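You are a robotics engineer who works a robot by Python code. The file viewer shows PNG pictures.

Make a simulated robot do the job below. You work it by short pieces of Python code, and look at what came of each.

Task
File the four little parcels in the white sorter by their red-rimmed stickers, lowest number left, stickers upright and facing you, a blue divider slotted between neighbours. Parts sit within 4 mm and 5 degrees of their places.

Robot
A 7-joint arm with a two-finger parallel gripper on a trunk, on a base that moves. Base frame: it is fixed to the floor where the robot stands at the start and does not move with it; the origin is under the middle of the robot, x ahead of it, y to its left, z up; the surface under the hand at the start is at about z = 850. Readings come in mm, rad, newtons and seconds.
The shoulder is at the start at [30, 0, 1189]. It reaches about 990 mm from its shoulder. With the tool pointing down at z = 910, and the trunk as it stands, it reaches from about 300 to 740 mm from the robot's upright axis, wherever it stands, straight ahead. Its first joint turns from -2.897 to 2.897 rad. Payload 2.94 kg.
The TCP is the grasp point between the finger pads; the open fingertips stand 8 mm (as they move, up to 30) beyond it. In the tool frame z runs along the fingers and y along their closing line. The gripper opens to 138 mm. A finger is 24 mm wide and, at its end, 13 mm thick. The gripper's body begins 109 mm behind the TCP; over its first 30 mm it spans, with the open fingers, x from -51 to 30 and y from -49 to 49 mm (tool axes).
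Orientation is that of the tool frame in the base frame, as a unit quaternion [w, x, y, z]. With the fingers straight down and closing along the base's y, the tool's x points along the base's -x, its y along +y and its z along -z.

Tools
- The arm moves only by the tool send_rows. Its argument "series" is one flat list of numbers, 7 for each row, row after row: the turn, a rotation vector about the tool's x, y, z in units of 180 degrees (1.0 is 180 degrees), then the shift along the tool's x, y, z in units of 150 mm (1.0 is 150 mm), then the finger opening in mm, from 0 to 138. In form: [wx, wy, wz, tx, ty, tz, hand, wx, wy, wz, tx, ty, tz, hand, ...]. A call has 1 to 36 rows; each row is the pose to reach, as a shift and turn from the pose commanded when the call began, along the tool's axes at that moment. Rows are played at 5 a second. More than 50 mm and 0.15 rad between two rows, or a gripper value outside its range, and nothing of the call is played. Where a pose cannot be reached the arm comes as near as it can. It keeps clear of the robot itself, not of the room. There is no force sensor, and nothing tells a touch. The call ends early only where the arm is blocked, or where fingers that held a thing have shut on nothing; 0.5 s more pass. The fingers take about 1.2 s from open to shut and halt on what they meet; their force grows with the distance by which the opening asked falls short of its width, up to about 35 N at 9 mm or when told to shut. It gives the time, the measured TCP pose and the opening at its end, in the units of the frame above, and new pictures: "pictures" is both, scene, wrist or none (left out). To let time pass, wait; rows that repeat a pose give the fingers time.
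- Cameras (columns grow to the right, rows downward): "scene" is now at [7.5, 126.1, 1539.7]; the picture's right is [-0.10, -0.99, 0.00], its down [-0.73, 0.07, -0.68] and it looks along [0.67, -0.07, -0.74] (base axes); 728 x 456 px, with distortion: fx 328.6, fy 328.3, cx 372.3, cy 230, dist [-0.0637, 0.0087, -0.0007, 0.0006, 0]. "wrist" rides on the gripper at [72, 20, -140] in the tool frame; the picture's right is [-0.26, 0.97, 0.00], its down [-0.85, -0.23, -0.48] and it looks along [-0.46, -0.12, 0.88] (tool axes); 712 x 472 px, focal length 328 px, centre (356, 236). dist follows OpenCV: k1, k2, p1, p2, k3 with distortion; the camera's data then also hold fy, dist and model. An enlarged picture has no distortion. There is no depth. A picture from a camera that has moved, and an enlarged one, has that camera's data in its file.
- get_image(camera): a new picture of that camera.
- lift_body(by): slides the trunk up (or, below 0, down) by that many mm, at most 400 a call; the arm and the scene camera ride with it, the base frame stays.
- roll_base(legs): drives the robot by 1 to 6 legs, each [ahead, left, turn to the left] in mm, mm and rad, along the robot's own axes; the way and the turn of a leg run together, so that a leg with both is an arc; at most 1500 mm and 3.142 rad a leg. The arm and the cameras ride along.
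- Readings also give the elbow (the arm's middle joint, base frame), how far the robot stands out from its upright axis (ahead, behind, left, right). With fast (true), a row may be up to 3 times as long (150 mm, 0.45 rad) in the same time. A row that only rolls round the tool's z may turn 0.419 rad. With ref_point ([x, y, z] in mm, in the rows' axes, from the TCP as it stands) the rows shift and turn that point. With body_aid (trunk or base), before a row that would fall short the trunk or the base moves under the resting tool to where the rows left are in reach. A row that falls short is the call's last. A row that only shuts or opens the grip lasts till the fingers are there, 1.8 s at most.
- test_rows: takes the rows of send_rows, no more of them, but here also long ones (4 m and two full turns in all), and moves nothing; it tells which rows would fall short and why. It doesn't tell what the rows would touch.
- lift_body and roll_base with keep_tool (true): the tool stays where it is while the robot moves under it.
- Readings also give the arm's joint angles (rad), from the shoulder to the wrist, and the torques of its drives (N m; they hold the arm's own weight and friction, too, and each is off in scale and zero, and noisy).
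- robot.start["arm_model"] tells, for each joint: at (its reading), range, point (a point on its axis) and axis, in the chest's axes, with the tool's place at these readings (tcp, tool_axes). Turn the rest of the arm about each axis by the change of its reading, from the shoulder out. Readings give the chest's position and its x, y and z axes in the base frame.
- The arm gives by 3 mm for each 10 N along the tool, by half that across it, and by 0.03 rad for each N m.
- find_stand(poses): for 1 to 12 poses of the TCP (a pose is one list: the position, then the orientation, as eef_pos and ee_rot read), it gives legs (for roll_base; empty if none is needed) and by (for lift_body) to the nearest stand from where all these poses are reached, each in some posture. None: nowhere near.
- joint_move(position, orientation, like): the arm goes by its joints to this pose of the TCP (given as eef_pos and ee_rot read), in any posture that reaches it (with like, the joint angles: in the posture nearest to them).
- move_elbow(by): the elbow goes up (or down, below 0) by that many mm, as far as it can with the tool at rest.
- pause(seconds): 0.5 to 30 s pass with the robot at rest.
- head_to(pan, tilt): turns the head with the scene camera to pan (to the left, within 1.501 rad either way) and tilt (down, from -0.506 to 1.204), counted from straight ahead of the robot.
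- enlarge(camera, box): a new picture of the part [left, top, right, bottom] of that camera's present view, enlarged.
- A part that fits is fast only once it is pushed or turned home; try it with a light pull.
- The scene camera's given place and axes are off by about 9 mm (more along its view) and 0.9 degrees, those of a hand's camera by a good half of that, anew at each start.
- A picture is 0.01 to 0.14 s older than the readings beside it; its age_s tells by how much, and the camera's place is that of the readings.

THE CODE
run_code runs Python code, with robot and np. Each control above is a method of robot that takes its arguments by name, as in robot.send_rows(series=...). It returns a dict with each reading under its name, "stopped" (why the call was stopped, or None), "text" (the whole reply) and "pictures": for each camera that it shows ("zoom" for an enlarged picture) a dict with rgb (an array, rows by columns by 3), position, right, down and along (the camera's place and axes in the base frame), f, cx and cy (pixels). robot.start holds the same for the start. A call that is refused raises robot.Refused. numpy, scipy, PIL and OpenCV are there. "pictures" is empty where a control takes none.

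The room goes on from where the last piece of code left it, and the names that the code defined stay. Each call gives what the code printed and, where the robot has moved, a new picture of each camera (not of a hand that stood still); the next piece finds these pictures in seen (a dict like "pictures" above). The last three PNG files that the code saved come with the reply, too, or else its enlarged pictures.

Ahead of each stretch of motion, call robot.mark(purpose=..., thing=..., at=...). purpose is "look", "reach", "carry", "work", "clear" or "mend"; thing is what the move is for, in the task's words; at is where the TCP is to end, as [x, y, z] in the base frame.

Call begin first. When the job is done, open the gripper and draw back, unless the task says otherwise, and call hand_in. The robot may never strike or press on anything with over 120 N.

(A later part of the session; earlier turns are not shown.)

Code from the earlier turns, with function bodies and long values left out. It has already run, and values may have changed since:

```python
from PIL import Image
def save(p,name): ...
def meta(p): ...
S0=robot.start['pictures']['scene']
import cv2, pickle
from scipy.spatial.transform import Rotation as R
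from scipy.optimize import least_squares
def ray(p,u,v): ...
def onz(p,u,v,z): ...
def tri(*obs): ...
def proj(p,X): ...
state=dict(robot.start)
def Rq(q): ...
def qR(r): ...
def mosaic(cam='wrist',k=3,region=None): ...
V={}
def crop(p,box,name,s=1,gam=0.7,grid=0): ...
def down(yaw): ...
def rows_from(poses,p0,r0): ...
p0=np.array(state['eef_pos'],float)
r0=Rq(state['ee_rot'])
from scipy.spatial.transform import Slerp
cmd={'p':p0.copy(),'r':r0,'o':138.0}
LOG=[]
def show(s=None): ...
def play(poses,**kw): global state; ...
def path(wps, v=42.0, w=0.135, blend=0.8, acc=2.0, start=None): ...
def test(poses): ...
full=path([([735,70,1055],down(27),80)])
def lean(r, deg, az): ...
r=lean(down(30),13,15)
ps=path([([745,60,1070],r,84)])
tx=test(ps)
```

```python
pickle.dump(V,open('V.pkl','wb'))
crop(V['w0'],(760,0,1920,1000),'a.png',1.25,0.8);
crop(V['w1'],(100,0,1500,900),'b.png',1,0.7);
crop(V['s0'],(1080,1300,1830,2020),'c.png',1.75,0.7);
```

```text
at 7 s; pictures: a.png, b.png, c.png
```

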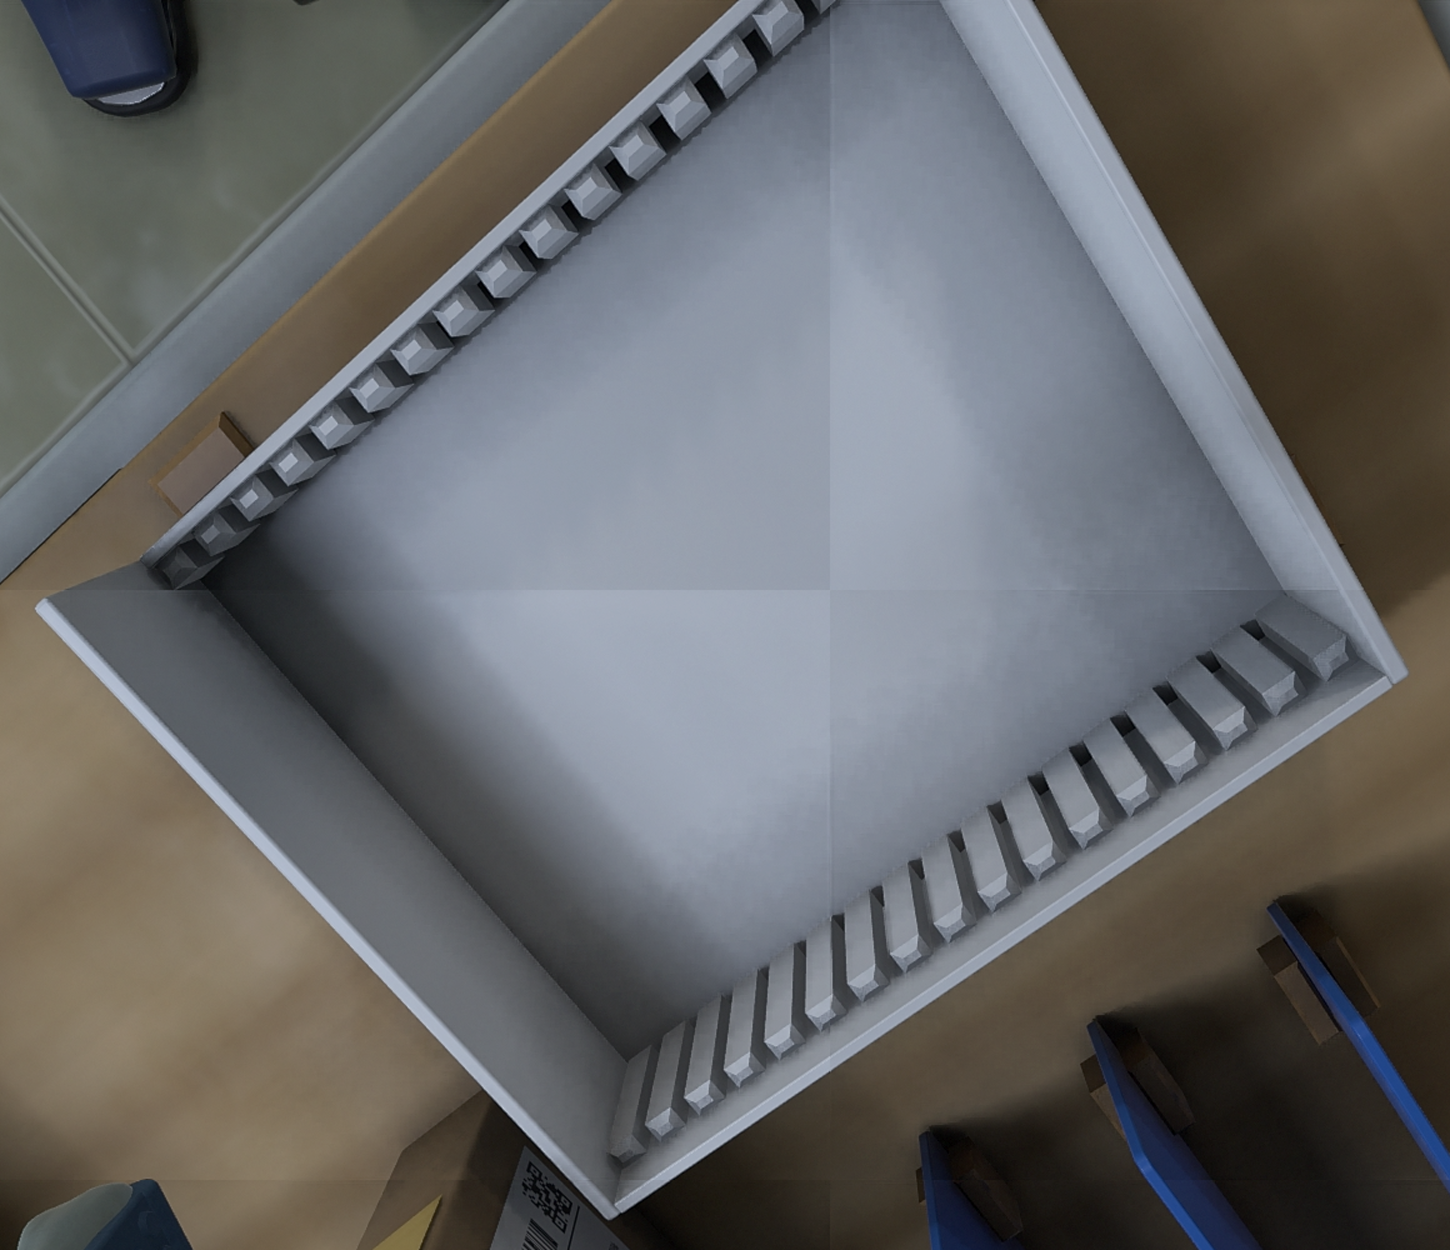

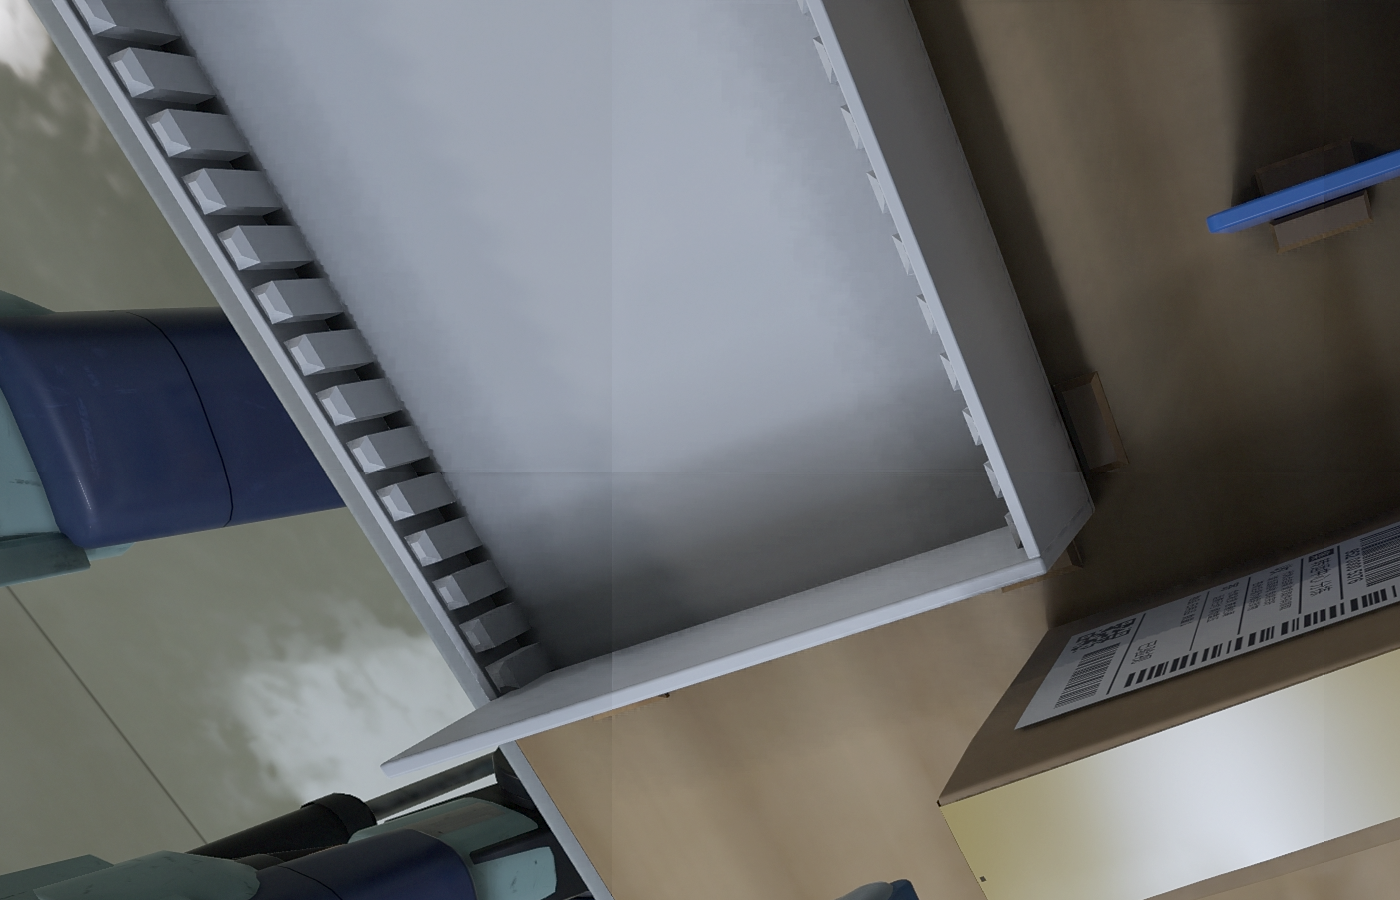

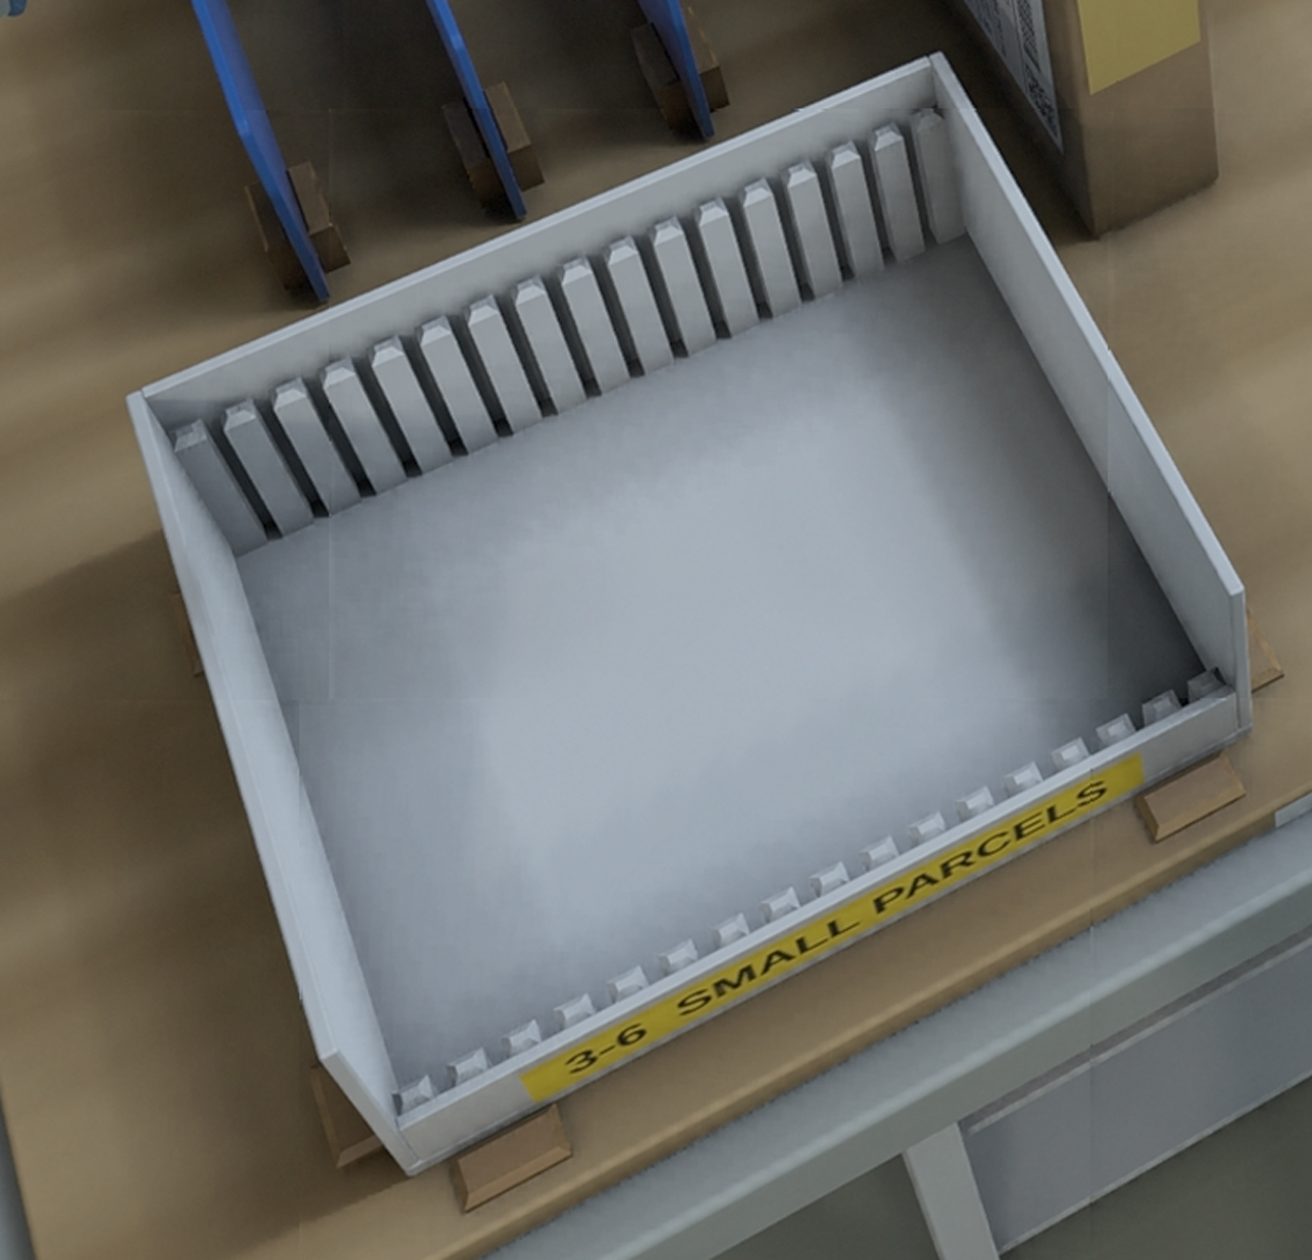

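```python
crop(V['w0'],(800,680,2200,1760),'a.png',1,0.7);
crop(V['w1'],(880,420,2280,1720),'b.png',1,0.7);
crop(V['s0'],(1500,820,2400,1520),'c.png',1.6,0.7);
```

```text
at 7 s; pictures: a.png, b.png, c.png
```

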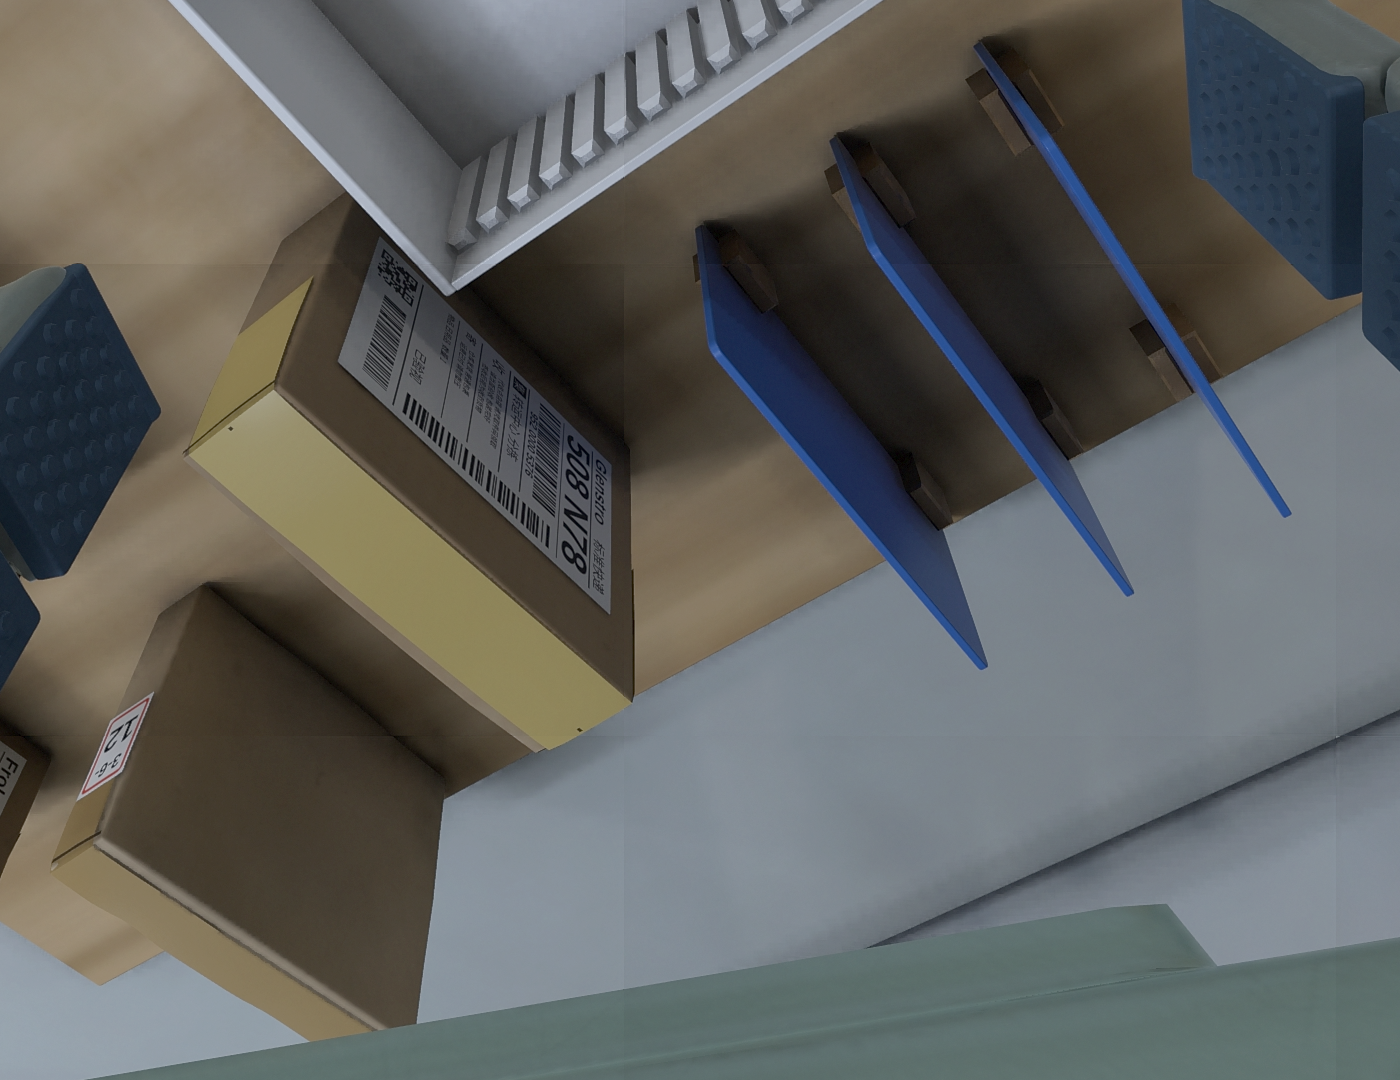

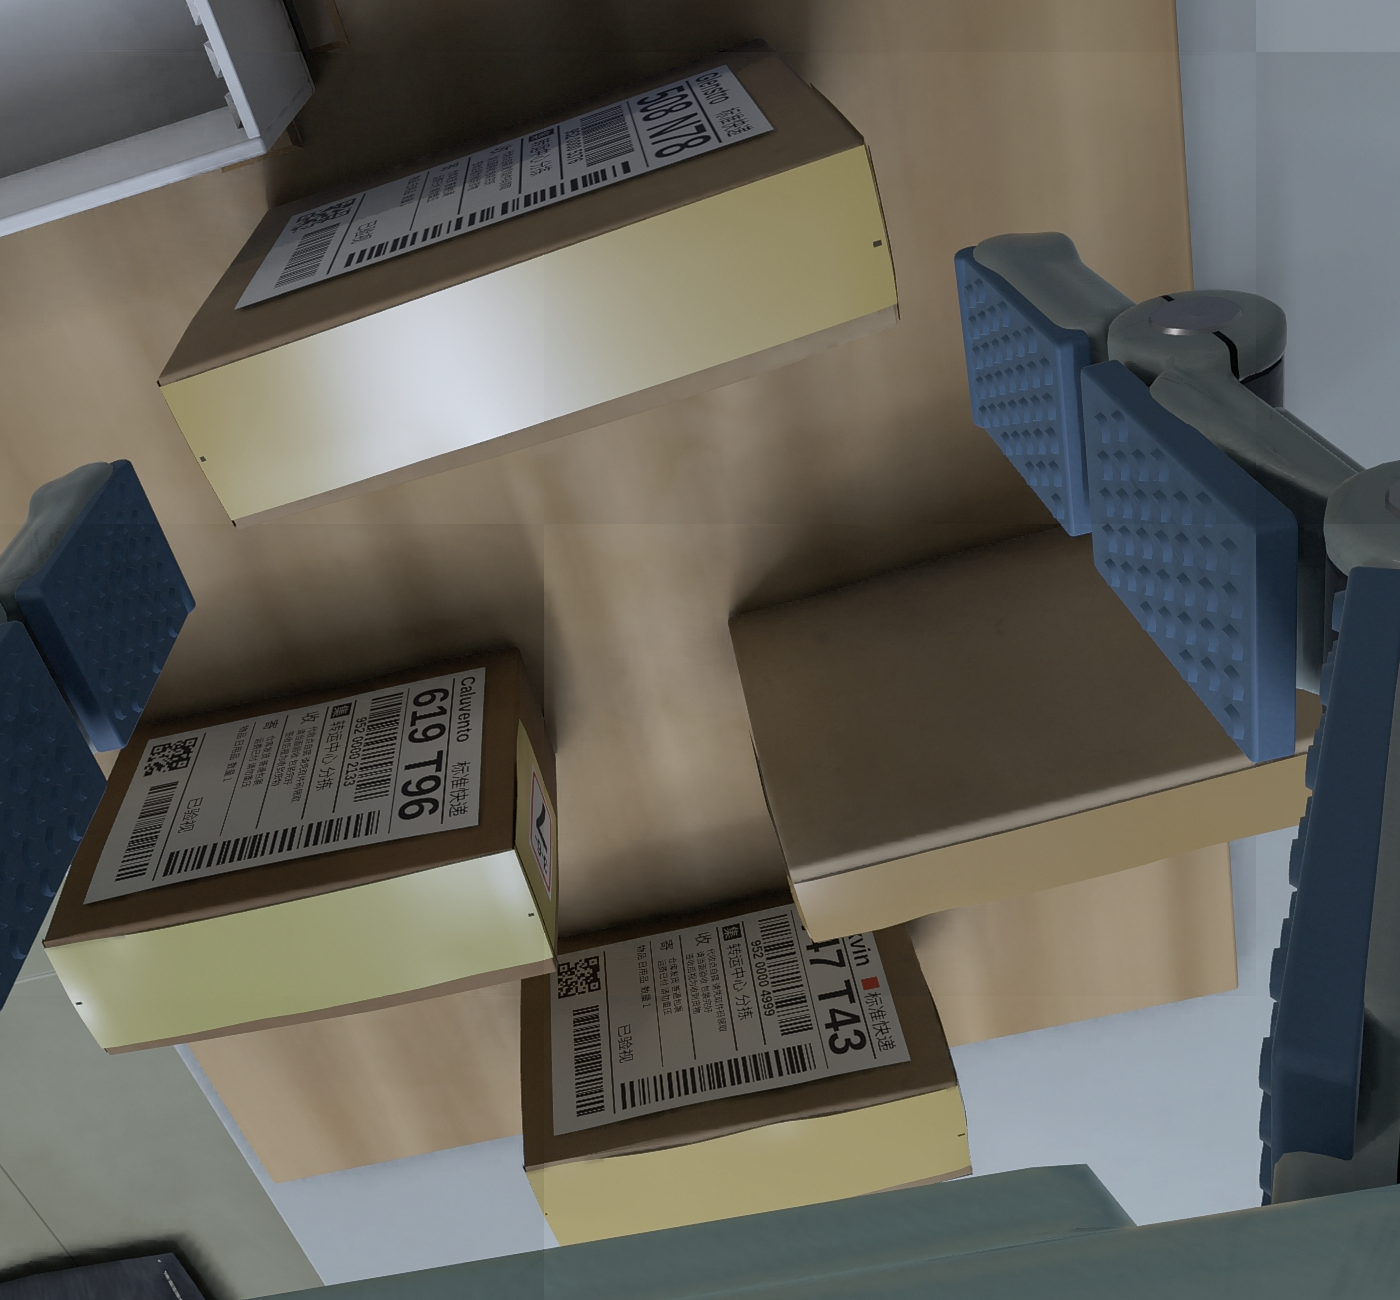

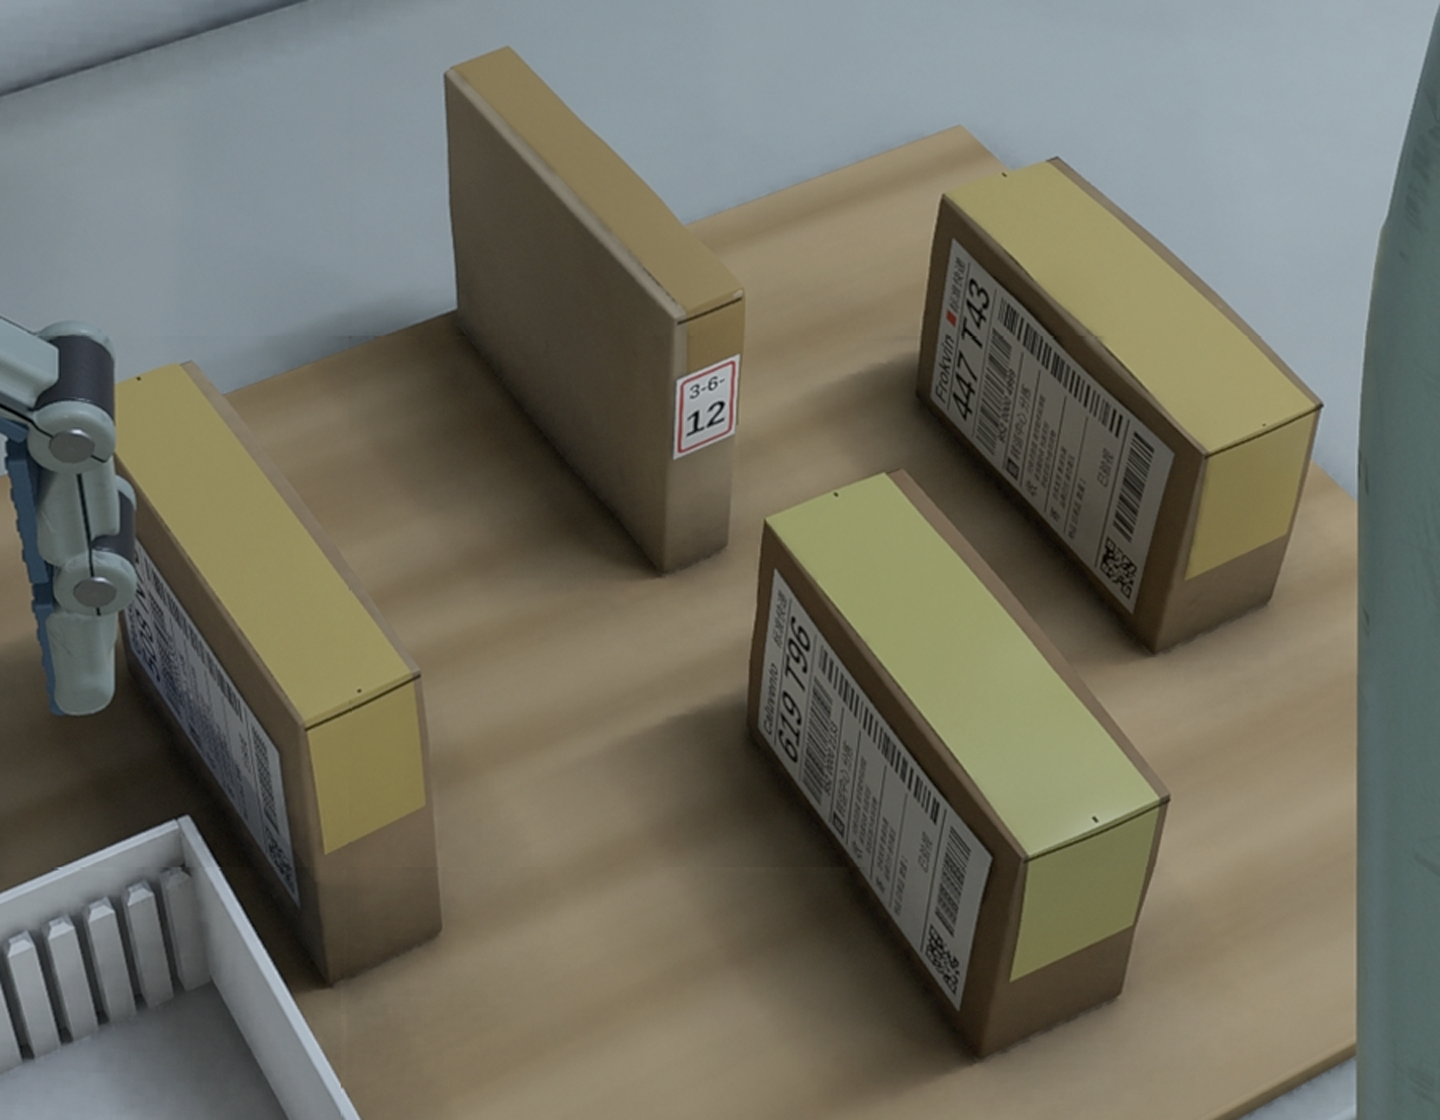

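```python
crop(V['w3'],(0,700,1400,1888),'a.png',1,0.7);
crop(V['w3'],(1300,500,2400,1700),'b.png',1,0.7);
crop(V['w0'],(0,800,1000,1750),'c.png',1,0.7);
```

```text
at 7 s; pictures: a.png, b.png, c.png
```

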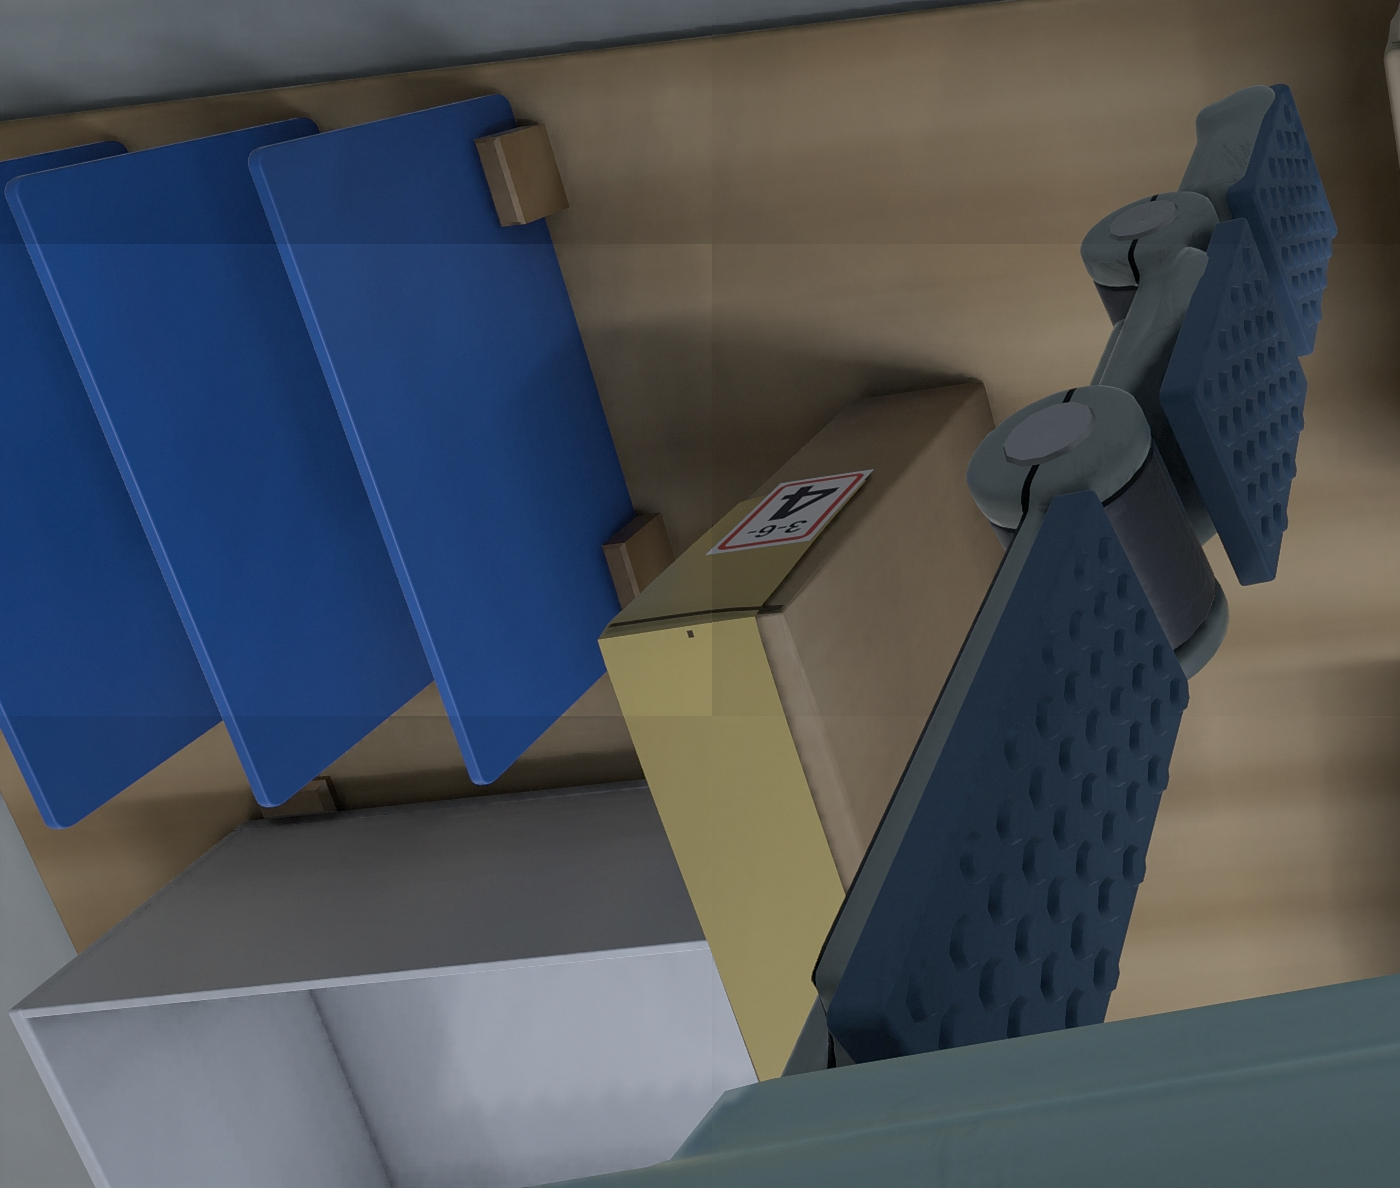

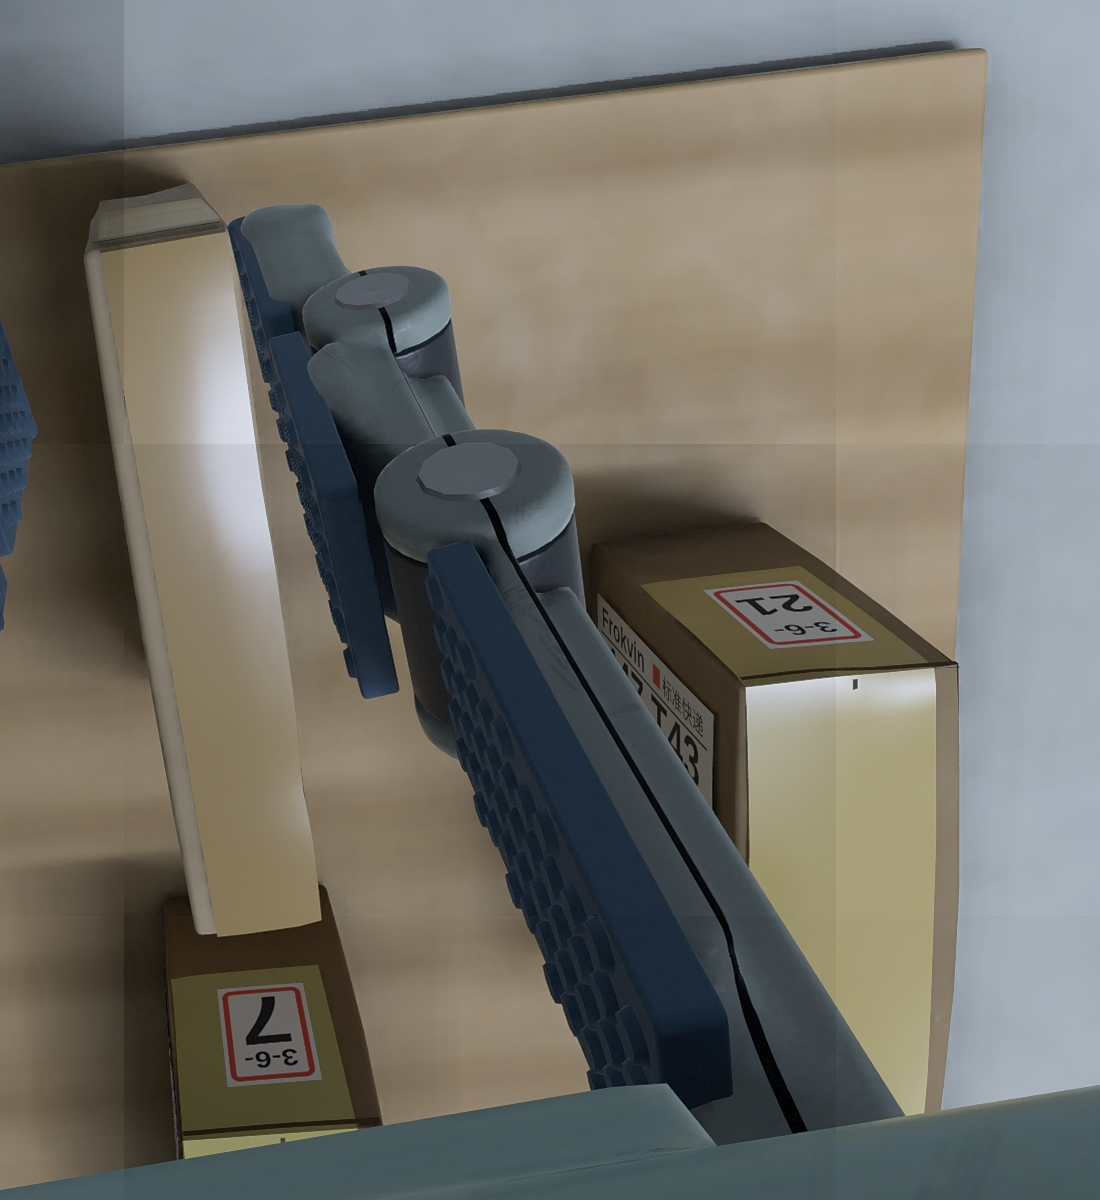

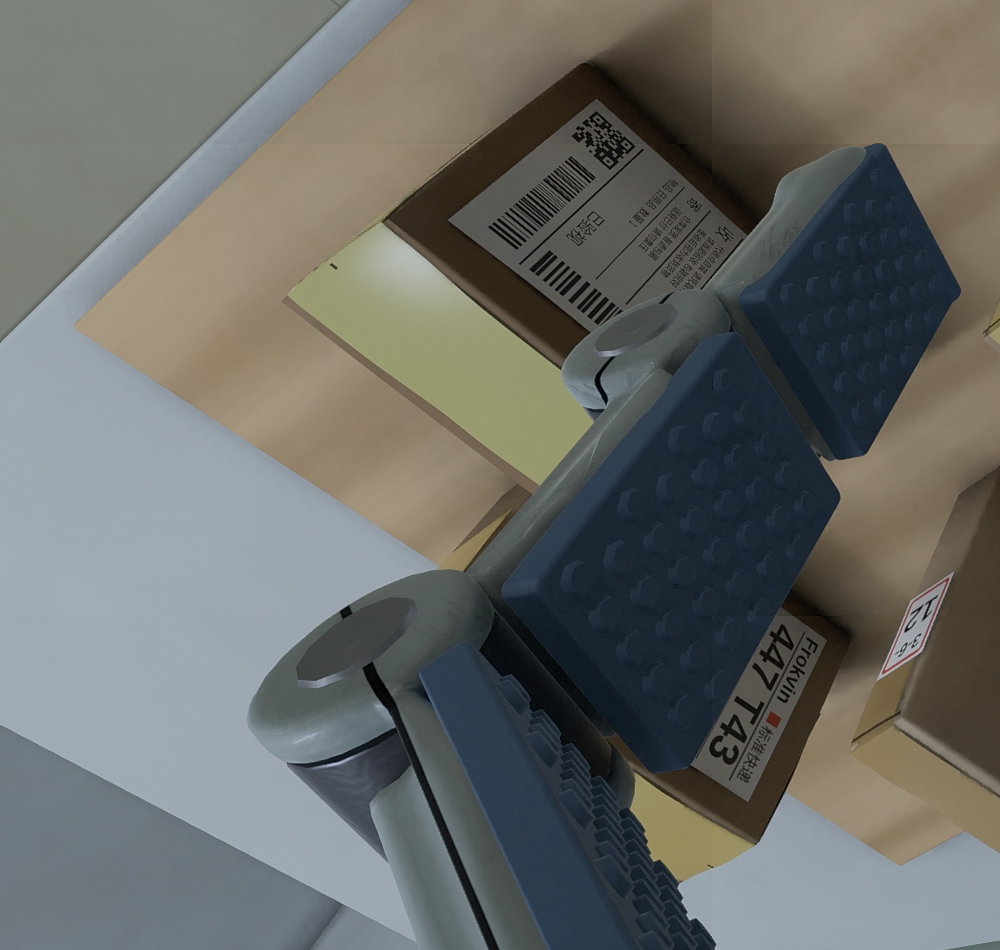

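```python
OBS=[]
def add(view,org,s,d):
    for n,(u,v) in d.items(): OBS.append((view,n,org[0]+(u+.5)/s,org[1]+(v+.5)/s))
add('w0',(800,680),1,dict(Adn=(231,428),Adf=(579,730),Al1=(338,360),Al2=(610,614),Al3=(612,462),Anl=(276,385),Anr=(185,455),Afl=(633,700),Atp=(313,277),bFR=(101,986),
   Ts1=(153,692),Ts2=(122,773),Ts3=(78,800),Ts4=(109,721),Tnl=(98,838),Tnr=(51,865),Tnlb=(206,583),Tnrb=(160,614),Anrb=(283,239),DRf=(984,667),DMf=(1131,595),DRn=(713,348),DMn=(873,250),DLn=(1041,141)))
add('w1',(880,420),1,dict(Adn=(202,459),Adf=(877,243),Al1=(235,309),Al2=(774,129),Al3=(727,65),Anl=(158,383),Anr=(235,525),Afl=(864,143),Afr=(899,319),bFR=(1237,987),bNR=(275,1183),
   Gdn=(79,1003),Gdf=(531,914),Gl1=(84,903),Gl2=(478,824),Gl3=(485,668),Gl4=(145,739),Gnl=(44,944),Gnr=(108,1053),Gfl=(514,848),Gfr=(557,970),
   Ydf=(961,1135),Ydn=(546,1213),Yl1=(554,1135),Yl2=(910,1061),Yred=(871,983),Ynl=(524,1168),Yfl=(958,1085),Yfr=(971,1173),Tnlb=(730,617),Tnl=(792,880),Tnr=(812,941)))
add('s0',(1500,820),1.6,dict(Adn=(359,690),Adf=(138,378),Anl=(304,726),Anr=(420,672),Afr=(191,361),Atp=(327,854),Al1=(279,750),Anrb=(441,933),bFR=(961,125),
   Ts1=(674,459),Ts2=(677,377),Ts3=(739,354),Ts4=(735,435),Tnl=(679,319),Tnr=(744,292),Tnlb=(663,576),Tnrb=(727,547),Tfl=(445,70),Tfr=(509,45),
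   Gdn=(1095,819),Gdf=(836,494),Gl1=(992,853),Gl2=(776,568),Gl3=(758,728),Gl4=(959,1009),Gnl=(1026,858),Gnr=(1169,797),Gfl=(765,520),Gfr=(902,468),Gnlb=(982,1058),
   Ydf=(1004,175),Ydn=(1264,424),Yl1=(1173,453),Yl2=(953,238),Yl3=(930,395),Yred=(951,317),Ynl=(1205,455),Ynr=(1322,404),Yfl=(943,195),Yfr=(1058,157),Yflb=(917,398)))
add('w3',(0,700),1,dict(Adf=(690,634),Afl=(599,638),Afr=(782,612),DRf=(253,156),DMf=(10,185),DRn=(479,783),DMn=(265,805),DLn=(54,827),S_BLt=(10,1012)))
add('w3',(1300,500),1,dict(bFR=(987,50),Ydf=(855,684),Yred=(656,675),Yl2=(713,713),Yl3=(598,594),Yfl=(742,685),Yfr=(958,665),Gdf=(283,1140),Gfl=(181,1136),Gfr=(381,1122),Tfl=(87,251),Tfr=(229,230),Tnl=(198,935),Tnr=(322,920),Yflb=(592,545)))
add('w0',(0,800),1,dict(bNR=(75,326),Gdn=(334,266),Gl1=(448,220),Gl4=(597,99),Gnl=(385,220),Gnr=(283,300),Gnlb=(588,61),Yred=(773,719),Yl2=(748,802),Yl3=(826,639),Yfl=(756,845),Ydf=(710,866),Yflb=(853,635)))
bt=[(1330,662),(1282,696),(1233,730),(1185,764),(1137,797),(1090,830),(1043,862),(997,894),(953,925),(909,956),(866,985),(824,1015),(783,1044),(742,1072),(702,1100),(663,1127),(624,1154)]
d={'S_bt%d'%i:p for i,p in enumerate(bt)}
ft=[(174,568),(210,534),(249,499),(288,463),(329,427),(371,389),(413,351),(455,312),(499,273),(543,233),(588,192),(634,150),(680,107),(727,63),(775,19)]
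d.update({'S_ft%d'%(16-i):p for i,p in enumerate(ft)})
d.update(S_BLt=(1408,675),S_BRt=(612,1220),S_FRt=(35,607),S_iBL=(1285,593),S_iBR=(627,1060))
add('w0',(760,0),1.25,d)
add('w1',(100,0),1,dict(S_BRt=(1046,572),S_FRt=(386,776),S_ft16=(492,671),S_ft14=(442,587),S_ft13=(414,543),S_ft12=(386,497),S_ft11=(357,449),S_ft10=(326,400),S_ft9=(295,349),S_ft8=(262,297),S_ft7=(228,241),S_ft6=(193,184),S_ft5=(156,125),S_ft4=(119,64)))
add('s0',(1080,1300),1.75,dict(S_BLt=(127,396),S_BRt=(941,52),S_FRt=(1245,591),S_FLt=(322,1058),S_FLb=(411,1177),S_FRb=(1251,733),S_iBL=(237,556),S_iBR=(968,235),DLn=(243,130)))
SP0=dict(x=345,y=245,yaw=22,z0=850,W=204,D=165,t=3,H=70,fl=3,pitch=12,zb=60,zf=25,e=1.5,rd=6)
def s2w(S,d,l,z):
    a=np.radians(S['yaw']);return np.array([S['x']+d*np.cos(a)-l*np.sin(a),S['y']+d*np.sin(a)+l*np.cos(a),S['z0']+z])
def w2s(S,X):
    return R.from_euler('z',-S['yaw'],degrees=True).apply(np.array(X)-[S['x'],S['y'],S['z0']])
def spt(S,n):
    n=n[2:]
    if n[:2]=='bt': return s2w(S,S['D']/2-S['e'],(8-int(n[2:]))*S['pitch'],S['zb'])
    if n[:2]=='ft': return s2w(S,-S['D']/2+S['e'],(8-int(n[2:]))*S['pitch'],S['zf'])
    if n[0]=='i': return s2w(S,(S['D']/2-S['rd'])*(1 if n[1]=='B' else -1),S['W']/2*(1 if n[2]=='L' else -1),S['fl'])
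    return s2w(S,(S['D']/2+S['t'])*(1 if n[0]=='B' else -1),(S['W']/2+S['t'])*(1 if n[1]=='L' else -1),S['H'] if n[2]=='t' else 0)
def corr(p,dl,nz=None):
    M=np.c_[p['right'],p['down'],p['along']];M=R.from_matrix(M).as_matrix()
    pos=p['position']+M@dl[:3];M=M@R.from_rotvec(np.radians(dl[3:6])).as_matrix()
    if nz is not None:
        Q=R.from_rotvec(np.radians(nz[3:])).as_matrix();pos=p['tp']+Q@(pos-p['tp'])+nz[:3];M=Q@M
    q=dict(p);q.update(position=pos,right=M[:,0],down=M[:,1],along=M[:,2]);return q
def BA(sp=0.5,sr=0.15,verbose=True):
    global S,HE,SE,NZ,PT,C
    views=sorted({o[0] for o in OBS});wv=[v for v in views if v[0]=='w']
    names=sorted({o[1] for o in OBS if not o[1].startswith('S_')});names=[n for n in names if sum(o[1]==n for o in OBS)>1]
    ob=[o for o in OBS if o[1] in names or o[1].startswith('S_')]
    X0=[tri(*[(V[o[0]],o[2],o[3]) for o in ob if o[1]==n])[0] for n in names]
    x0=np.r_[np.zeros(12+6*len(wv)),list(SP0.values()),np.ravel(X0)]
    def un(x):
        he,se=x[:6],x[6:12];nz=dict(zip(wv,x[12:12+6*len(wv)].reshape(-1,6)));k=12+6*len(wv)
        S=dict(zip(SP0,x[k:k+len(SP0)]));PT=dict(zip(names,x[k+len(SP0):].reshape(-1,3)))
        C={v:(corr(V[v],he,nz[v]) if v[0]=='w' else corr(V[v],se)) for v in views}
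        return he,se,nz,S,PT,C
    ob=sorted(ob,key=lambda o:o[0])
    def f(x):
        he,se,nz,S,PT,C=un(x);r=[]
        for v in views:
            oo=[o for o in ob if o[0]==v]
            r.append(((proj(C[v],np.array([PT[o[1]] if o[1] in PT else spt(S,o[1]) for o in oo]))-np.array([o[2:] for o in oo]))/1.5).ravel())
        r+=[he/[3,3,3,.4,.4,.4],se/[6,6,9,.7,.7,.7]]+[n/[sp,sp,sp,sr,sr,sr] for n in nz.values()]+[[(S['t']-3)/.3,(S['fl']-3)/1]]
        return np.concatenate(r)
    sol=least_squares(f,x0,loss='soft_l1',f_scale=2.,x_scale='jac')
    HE,SE,NZ,S,PT,C=un(sol.x);res=sol.fun[:2*len(ob)].reshape(-1,2)*1.5
    sd=np.sqrt(np.diag(np.linalg.pinv(sol.jac.T@sol.jac)))
    print('rms',np.sqrt((res**2).mean()),'HE',HE,'+-',sd[:6],'SE',SE);print(NZ);k=12+6*len(wv)
    print({n:(round(float(v),2),round(float(s),2)) for (n,v),s in zip(S.items(),sd[k:])})
    print([(o[0],o[1],r) for o,r in zip(ob,res) if np.linalg.norm(r)>4])
    if verbose:
        for n in names: print(n,PT[n],w2s(S,PT[n]))
BA()
```

```text
rms 0.9161529500336953 HE [-2.06 -0.84  0.18 -0.1   0.46 -0.2 ] +- [1.07 1.73 2.38 0.11 0.13 0.21] SE [ 5.95 -4.84  4.31  0.54  1.08  0.86]
{'w0': array([ 0.14,  0.02,  0.41, -0.03,  0.05, -0.14]), 'w1': array([-0.2 ,  0.1 , -0.5 , -0.06, -0.11,  0.1 ]), 'w3': array([ 0.03, -0.08,  0.06, -0.01, -0.02,  0.09])}
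{'x': (359.62, 0.91), 'y': (236.39, 1.06), 'yaw': (21.83, 0.22), 'z0': (856.59, 4.0), 'W': (203.4, 1.12), 'D': (166.23, 1.0), 't': (3.19, 0.25), 'H': (75.35, 1.13), 'fl': (3.07, 0.87), 'pitch': (11.98, 0.06), 'zb': (62.53, 1.3), 'zf': (28.0, 1.19), 'e': (3.4, 0.34), 'rd': (4.42, 0.53)}
[('w0', 'DLn', array([ 5.78, -0.13])), ('w0', 'S_BRt', array([-3.85, -1.42])), ('w1', 'Tnl', array([-1.2 , -4.92])), ('w3', 'Tnl', array([4.04, 1.33]))]
Adf [605.85 177.54 985.54] [ 206.68 -146.2   128.96]
Adn [474.84 119.39 985.75] [  63.44 -151.46  129.17]
Afl [599.39 195.86 984.47] [ 207.5  -126.79  127.88]
Afr [614.09 161.56 982.67] [ 208.39 -164.1   126.08]
Al1 [476.91 143.28 959.7 ] [  74.25 -130.05  103.11]
Al2 [586.87 192.16 960.25] [ 194.5  -125.57  103.66]
Al3 [587.5  191.89 881.68] [ 194.98 -126.06   25.09]
Anl [466.04 135.05 984.02] [  61.1  -133.65  127.43]
Anr [481.03 102.84 983.54] [  63.03 -169.12  126.96]
Anrb [481.28 100.89 856.87] [  62.54 -171.03    0.28]
Atp [466.44 132.6  924.5 ] [  60.56 -136.08   67.91]
DLn [471.92 346.71 938.5 ] [145.27  60.65  81.91]
DMf [643.48 356.12 938.77] [308.03   5.58  82.18]
DMn [493.01 295.46 938.79] [145.79   5.23  82.2 ]
DRf [664.06 304.98 938.45] [308.11 -49.55  81.87]
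DRn [513.43 244.04 938.5 ] [145.62 -50.11  81.92]
Gdf [557.38 -31.34 958.37] [  84.01 -322.08  101.79]
Gdn [426.82 -78.18 958.77] [ -54.61 -317.    102.18]
Gfl [550.63  -7.67 957.06] [  86.55 -297.6   100.47]
Gfr [567.29 -53.92 956.92] [  84.81 -346.72  100.33]
Gl1 [426.62 -50.48 946.46] [ -44.49 -291.21   89.88]
Gl2 [540.31  -9.96 946.13] [  76.11 -295.88   89.54]
Gl3 [539.6   -8.84 870.3 ] [  75.87 -294.57   13.72]
Gl4 [425.5  -48.62 871.19] [ -44.84 -289.07   14.61]
Gnl [417.83 -56.8  956.88] [ -55.   -293.81  100.29]
Gnlb [416.76 -55.82 855.91] [ -55.63 -292.5    -0.67]
Gnr [ 433.48 -101.25  957.24] [ -57.   -340.89  100.65]
Tfl [757.13  70.8  978.85] [ 307.41 -301.55  122.26]
Tfr [767.84  46.62 979.56] [ 308.37 -327.98  122.97]
Tnl [621.41   9.1  978.72] [ 158.49 -308.35  122.13]
Tnlb [621.44  10.37 856.93] [ 158.99 -307.18    0.34]
Tnr [631.5  -14.71 977.46] [ 159.   -334.2   120.88]
Tnrb [631.87 -14.21 857.37] [ 159.52 -333.87    0.78]
Ts1 [619.05   8.54 917.2 ] [ 156.09 -307.99   60.61]
Ts2 [620.17   8.48 953.08] [ 157.1  -308.46   96.5 ]
Ts3 [630.16 -13.58 951.59] [ 158.18 -332.65   95.  ]
Ts4 [628.39 -13.59 917.18] [ 156.52 -332.01   60.6 ]
Ydf [ 706.02 -120.15  954.67] [ 188.96 -459.79   98.09]
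Ydn [ 575.39 -173.03  953.91] [  48.03 -460.3    97.32]
Yfl [698.98 -96.24 954.49] [ 191.32 -434.98   97.91]
Yflb [697.55 -96.75 856.87] [ 189.8  -434.92    0.29]
Yfr [ 715.74 -142.36  952.25] [ 189.73 -484.02   95.66]
Yl1 [ 575.43 -145.04  944.48] [  58.48 -434.33   87.89]
Yl2 [687.09 -98.73 944.22] [ 179.35 -432.87   87.64]
Yl3 [686.52 -98.66 868.16] [ 178.85 -432.6    11.58]
Ynl [ 565.86 -151.32  952.75] [  47.26 -436.6    96.16]
Yred [ 681.66 -100.44  911.41] [ 173.68 -432.43   54.82]
bFR [ 857.78 -150.15  855.36] [ 318.67 -544.08   -1.23]
bNR [ 466.11 -309.69  854.39] [-104.23 -546.52   -2.2 ]
at 7 s; pictures: none, as the robot has not moved
```

```python
boxes={'w0':[(520,900),(1940,610)],'w1':[(680,840),(1780,610)],'w2':[(780,800),(1660,620)],'w3':[(980,740),(1440,660)]}
def pair(v,s=1.5):
    return np.hstack([crop(V[v],(x,y,x+480,y+400),'t.jpg',s,0.6) for x,y in boxes[v]])
Image.fromarray(np.vstack([pair('w0'),pair('w1')])).save('a.png')
Image.fromarray(np.vstack([pair('w2'),pair('w3')])).save('b.png')
```

```text
at 7 s; pictures: a.png, b.png
```

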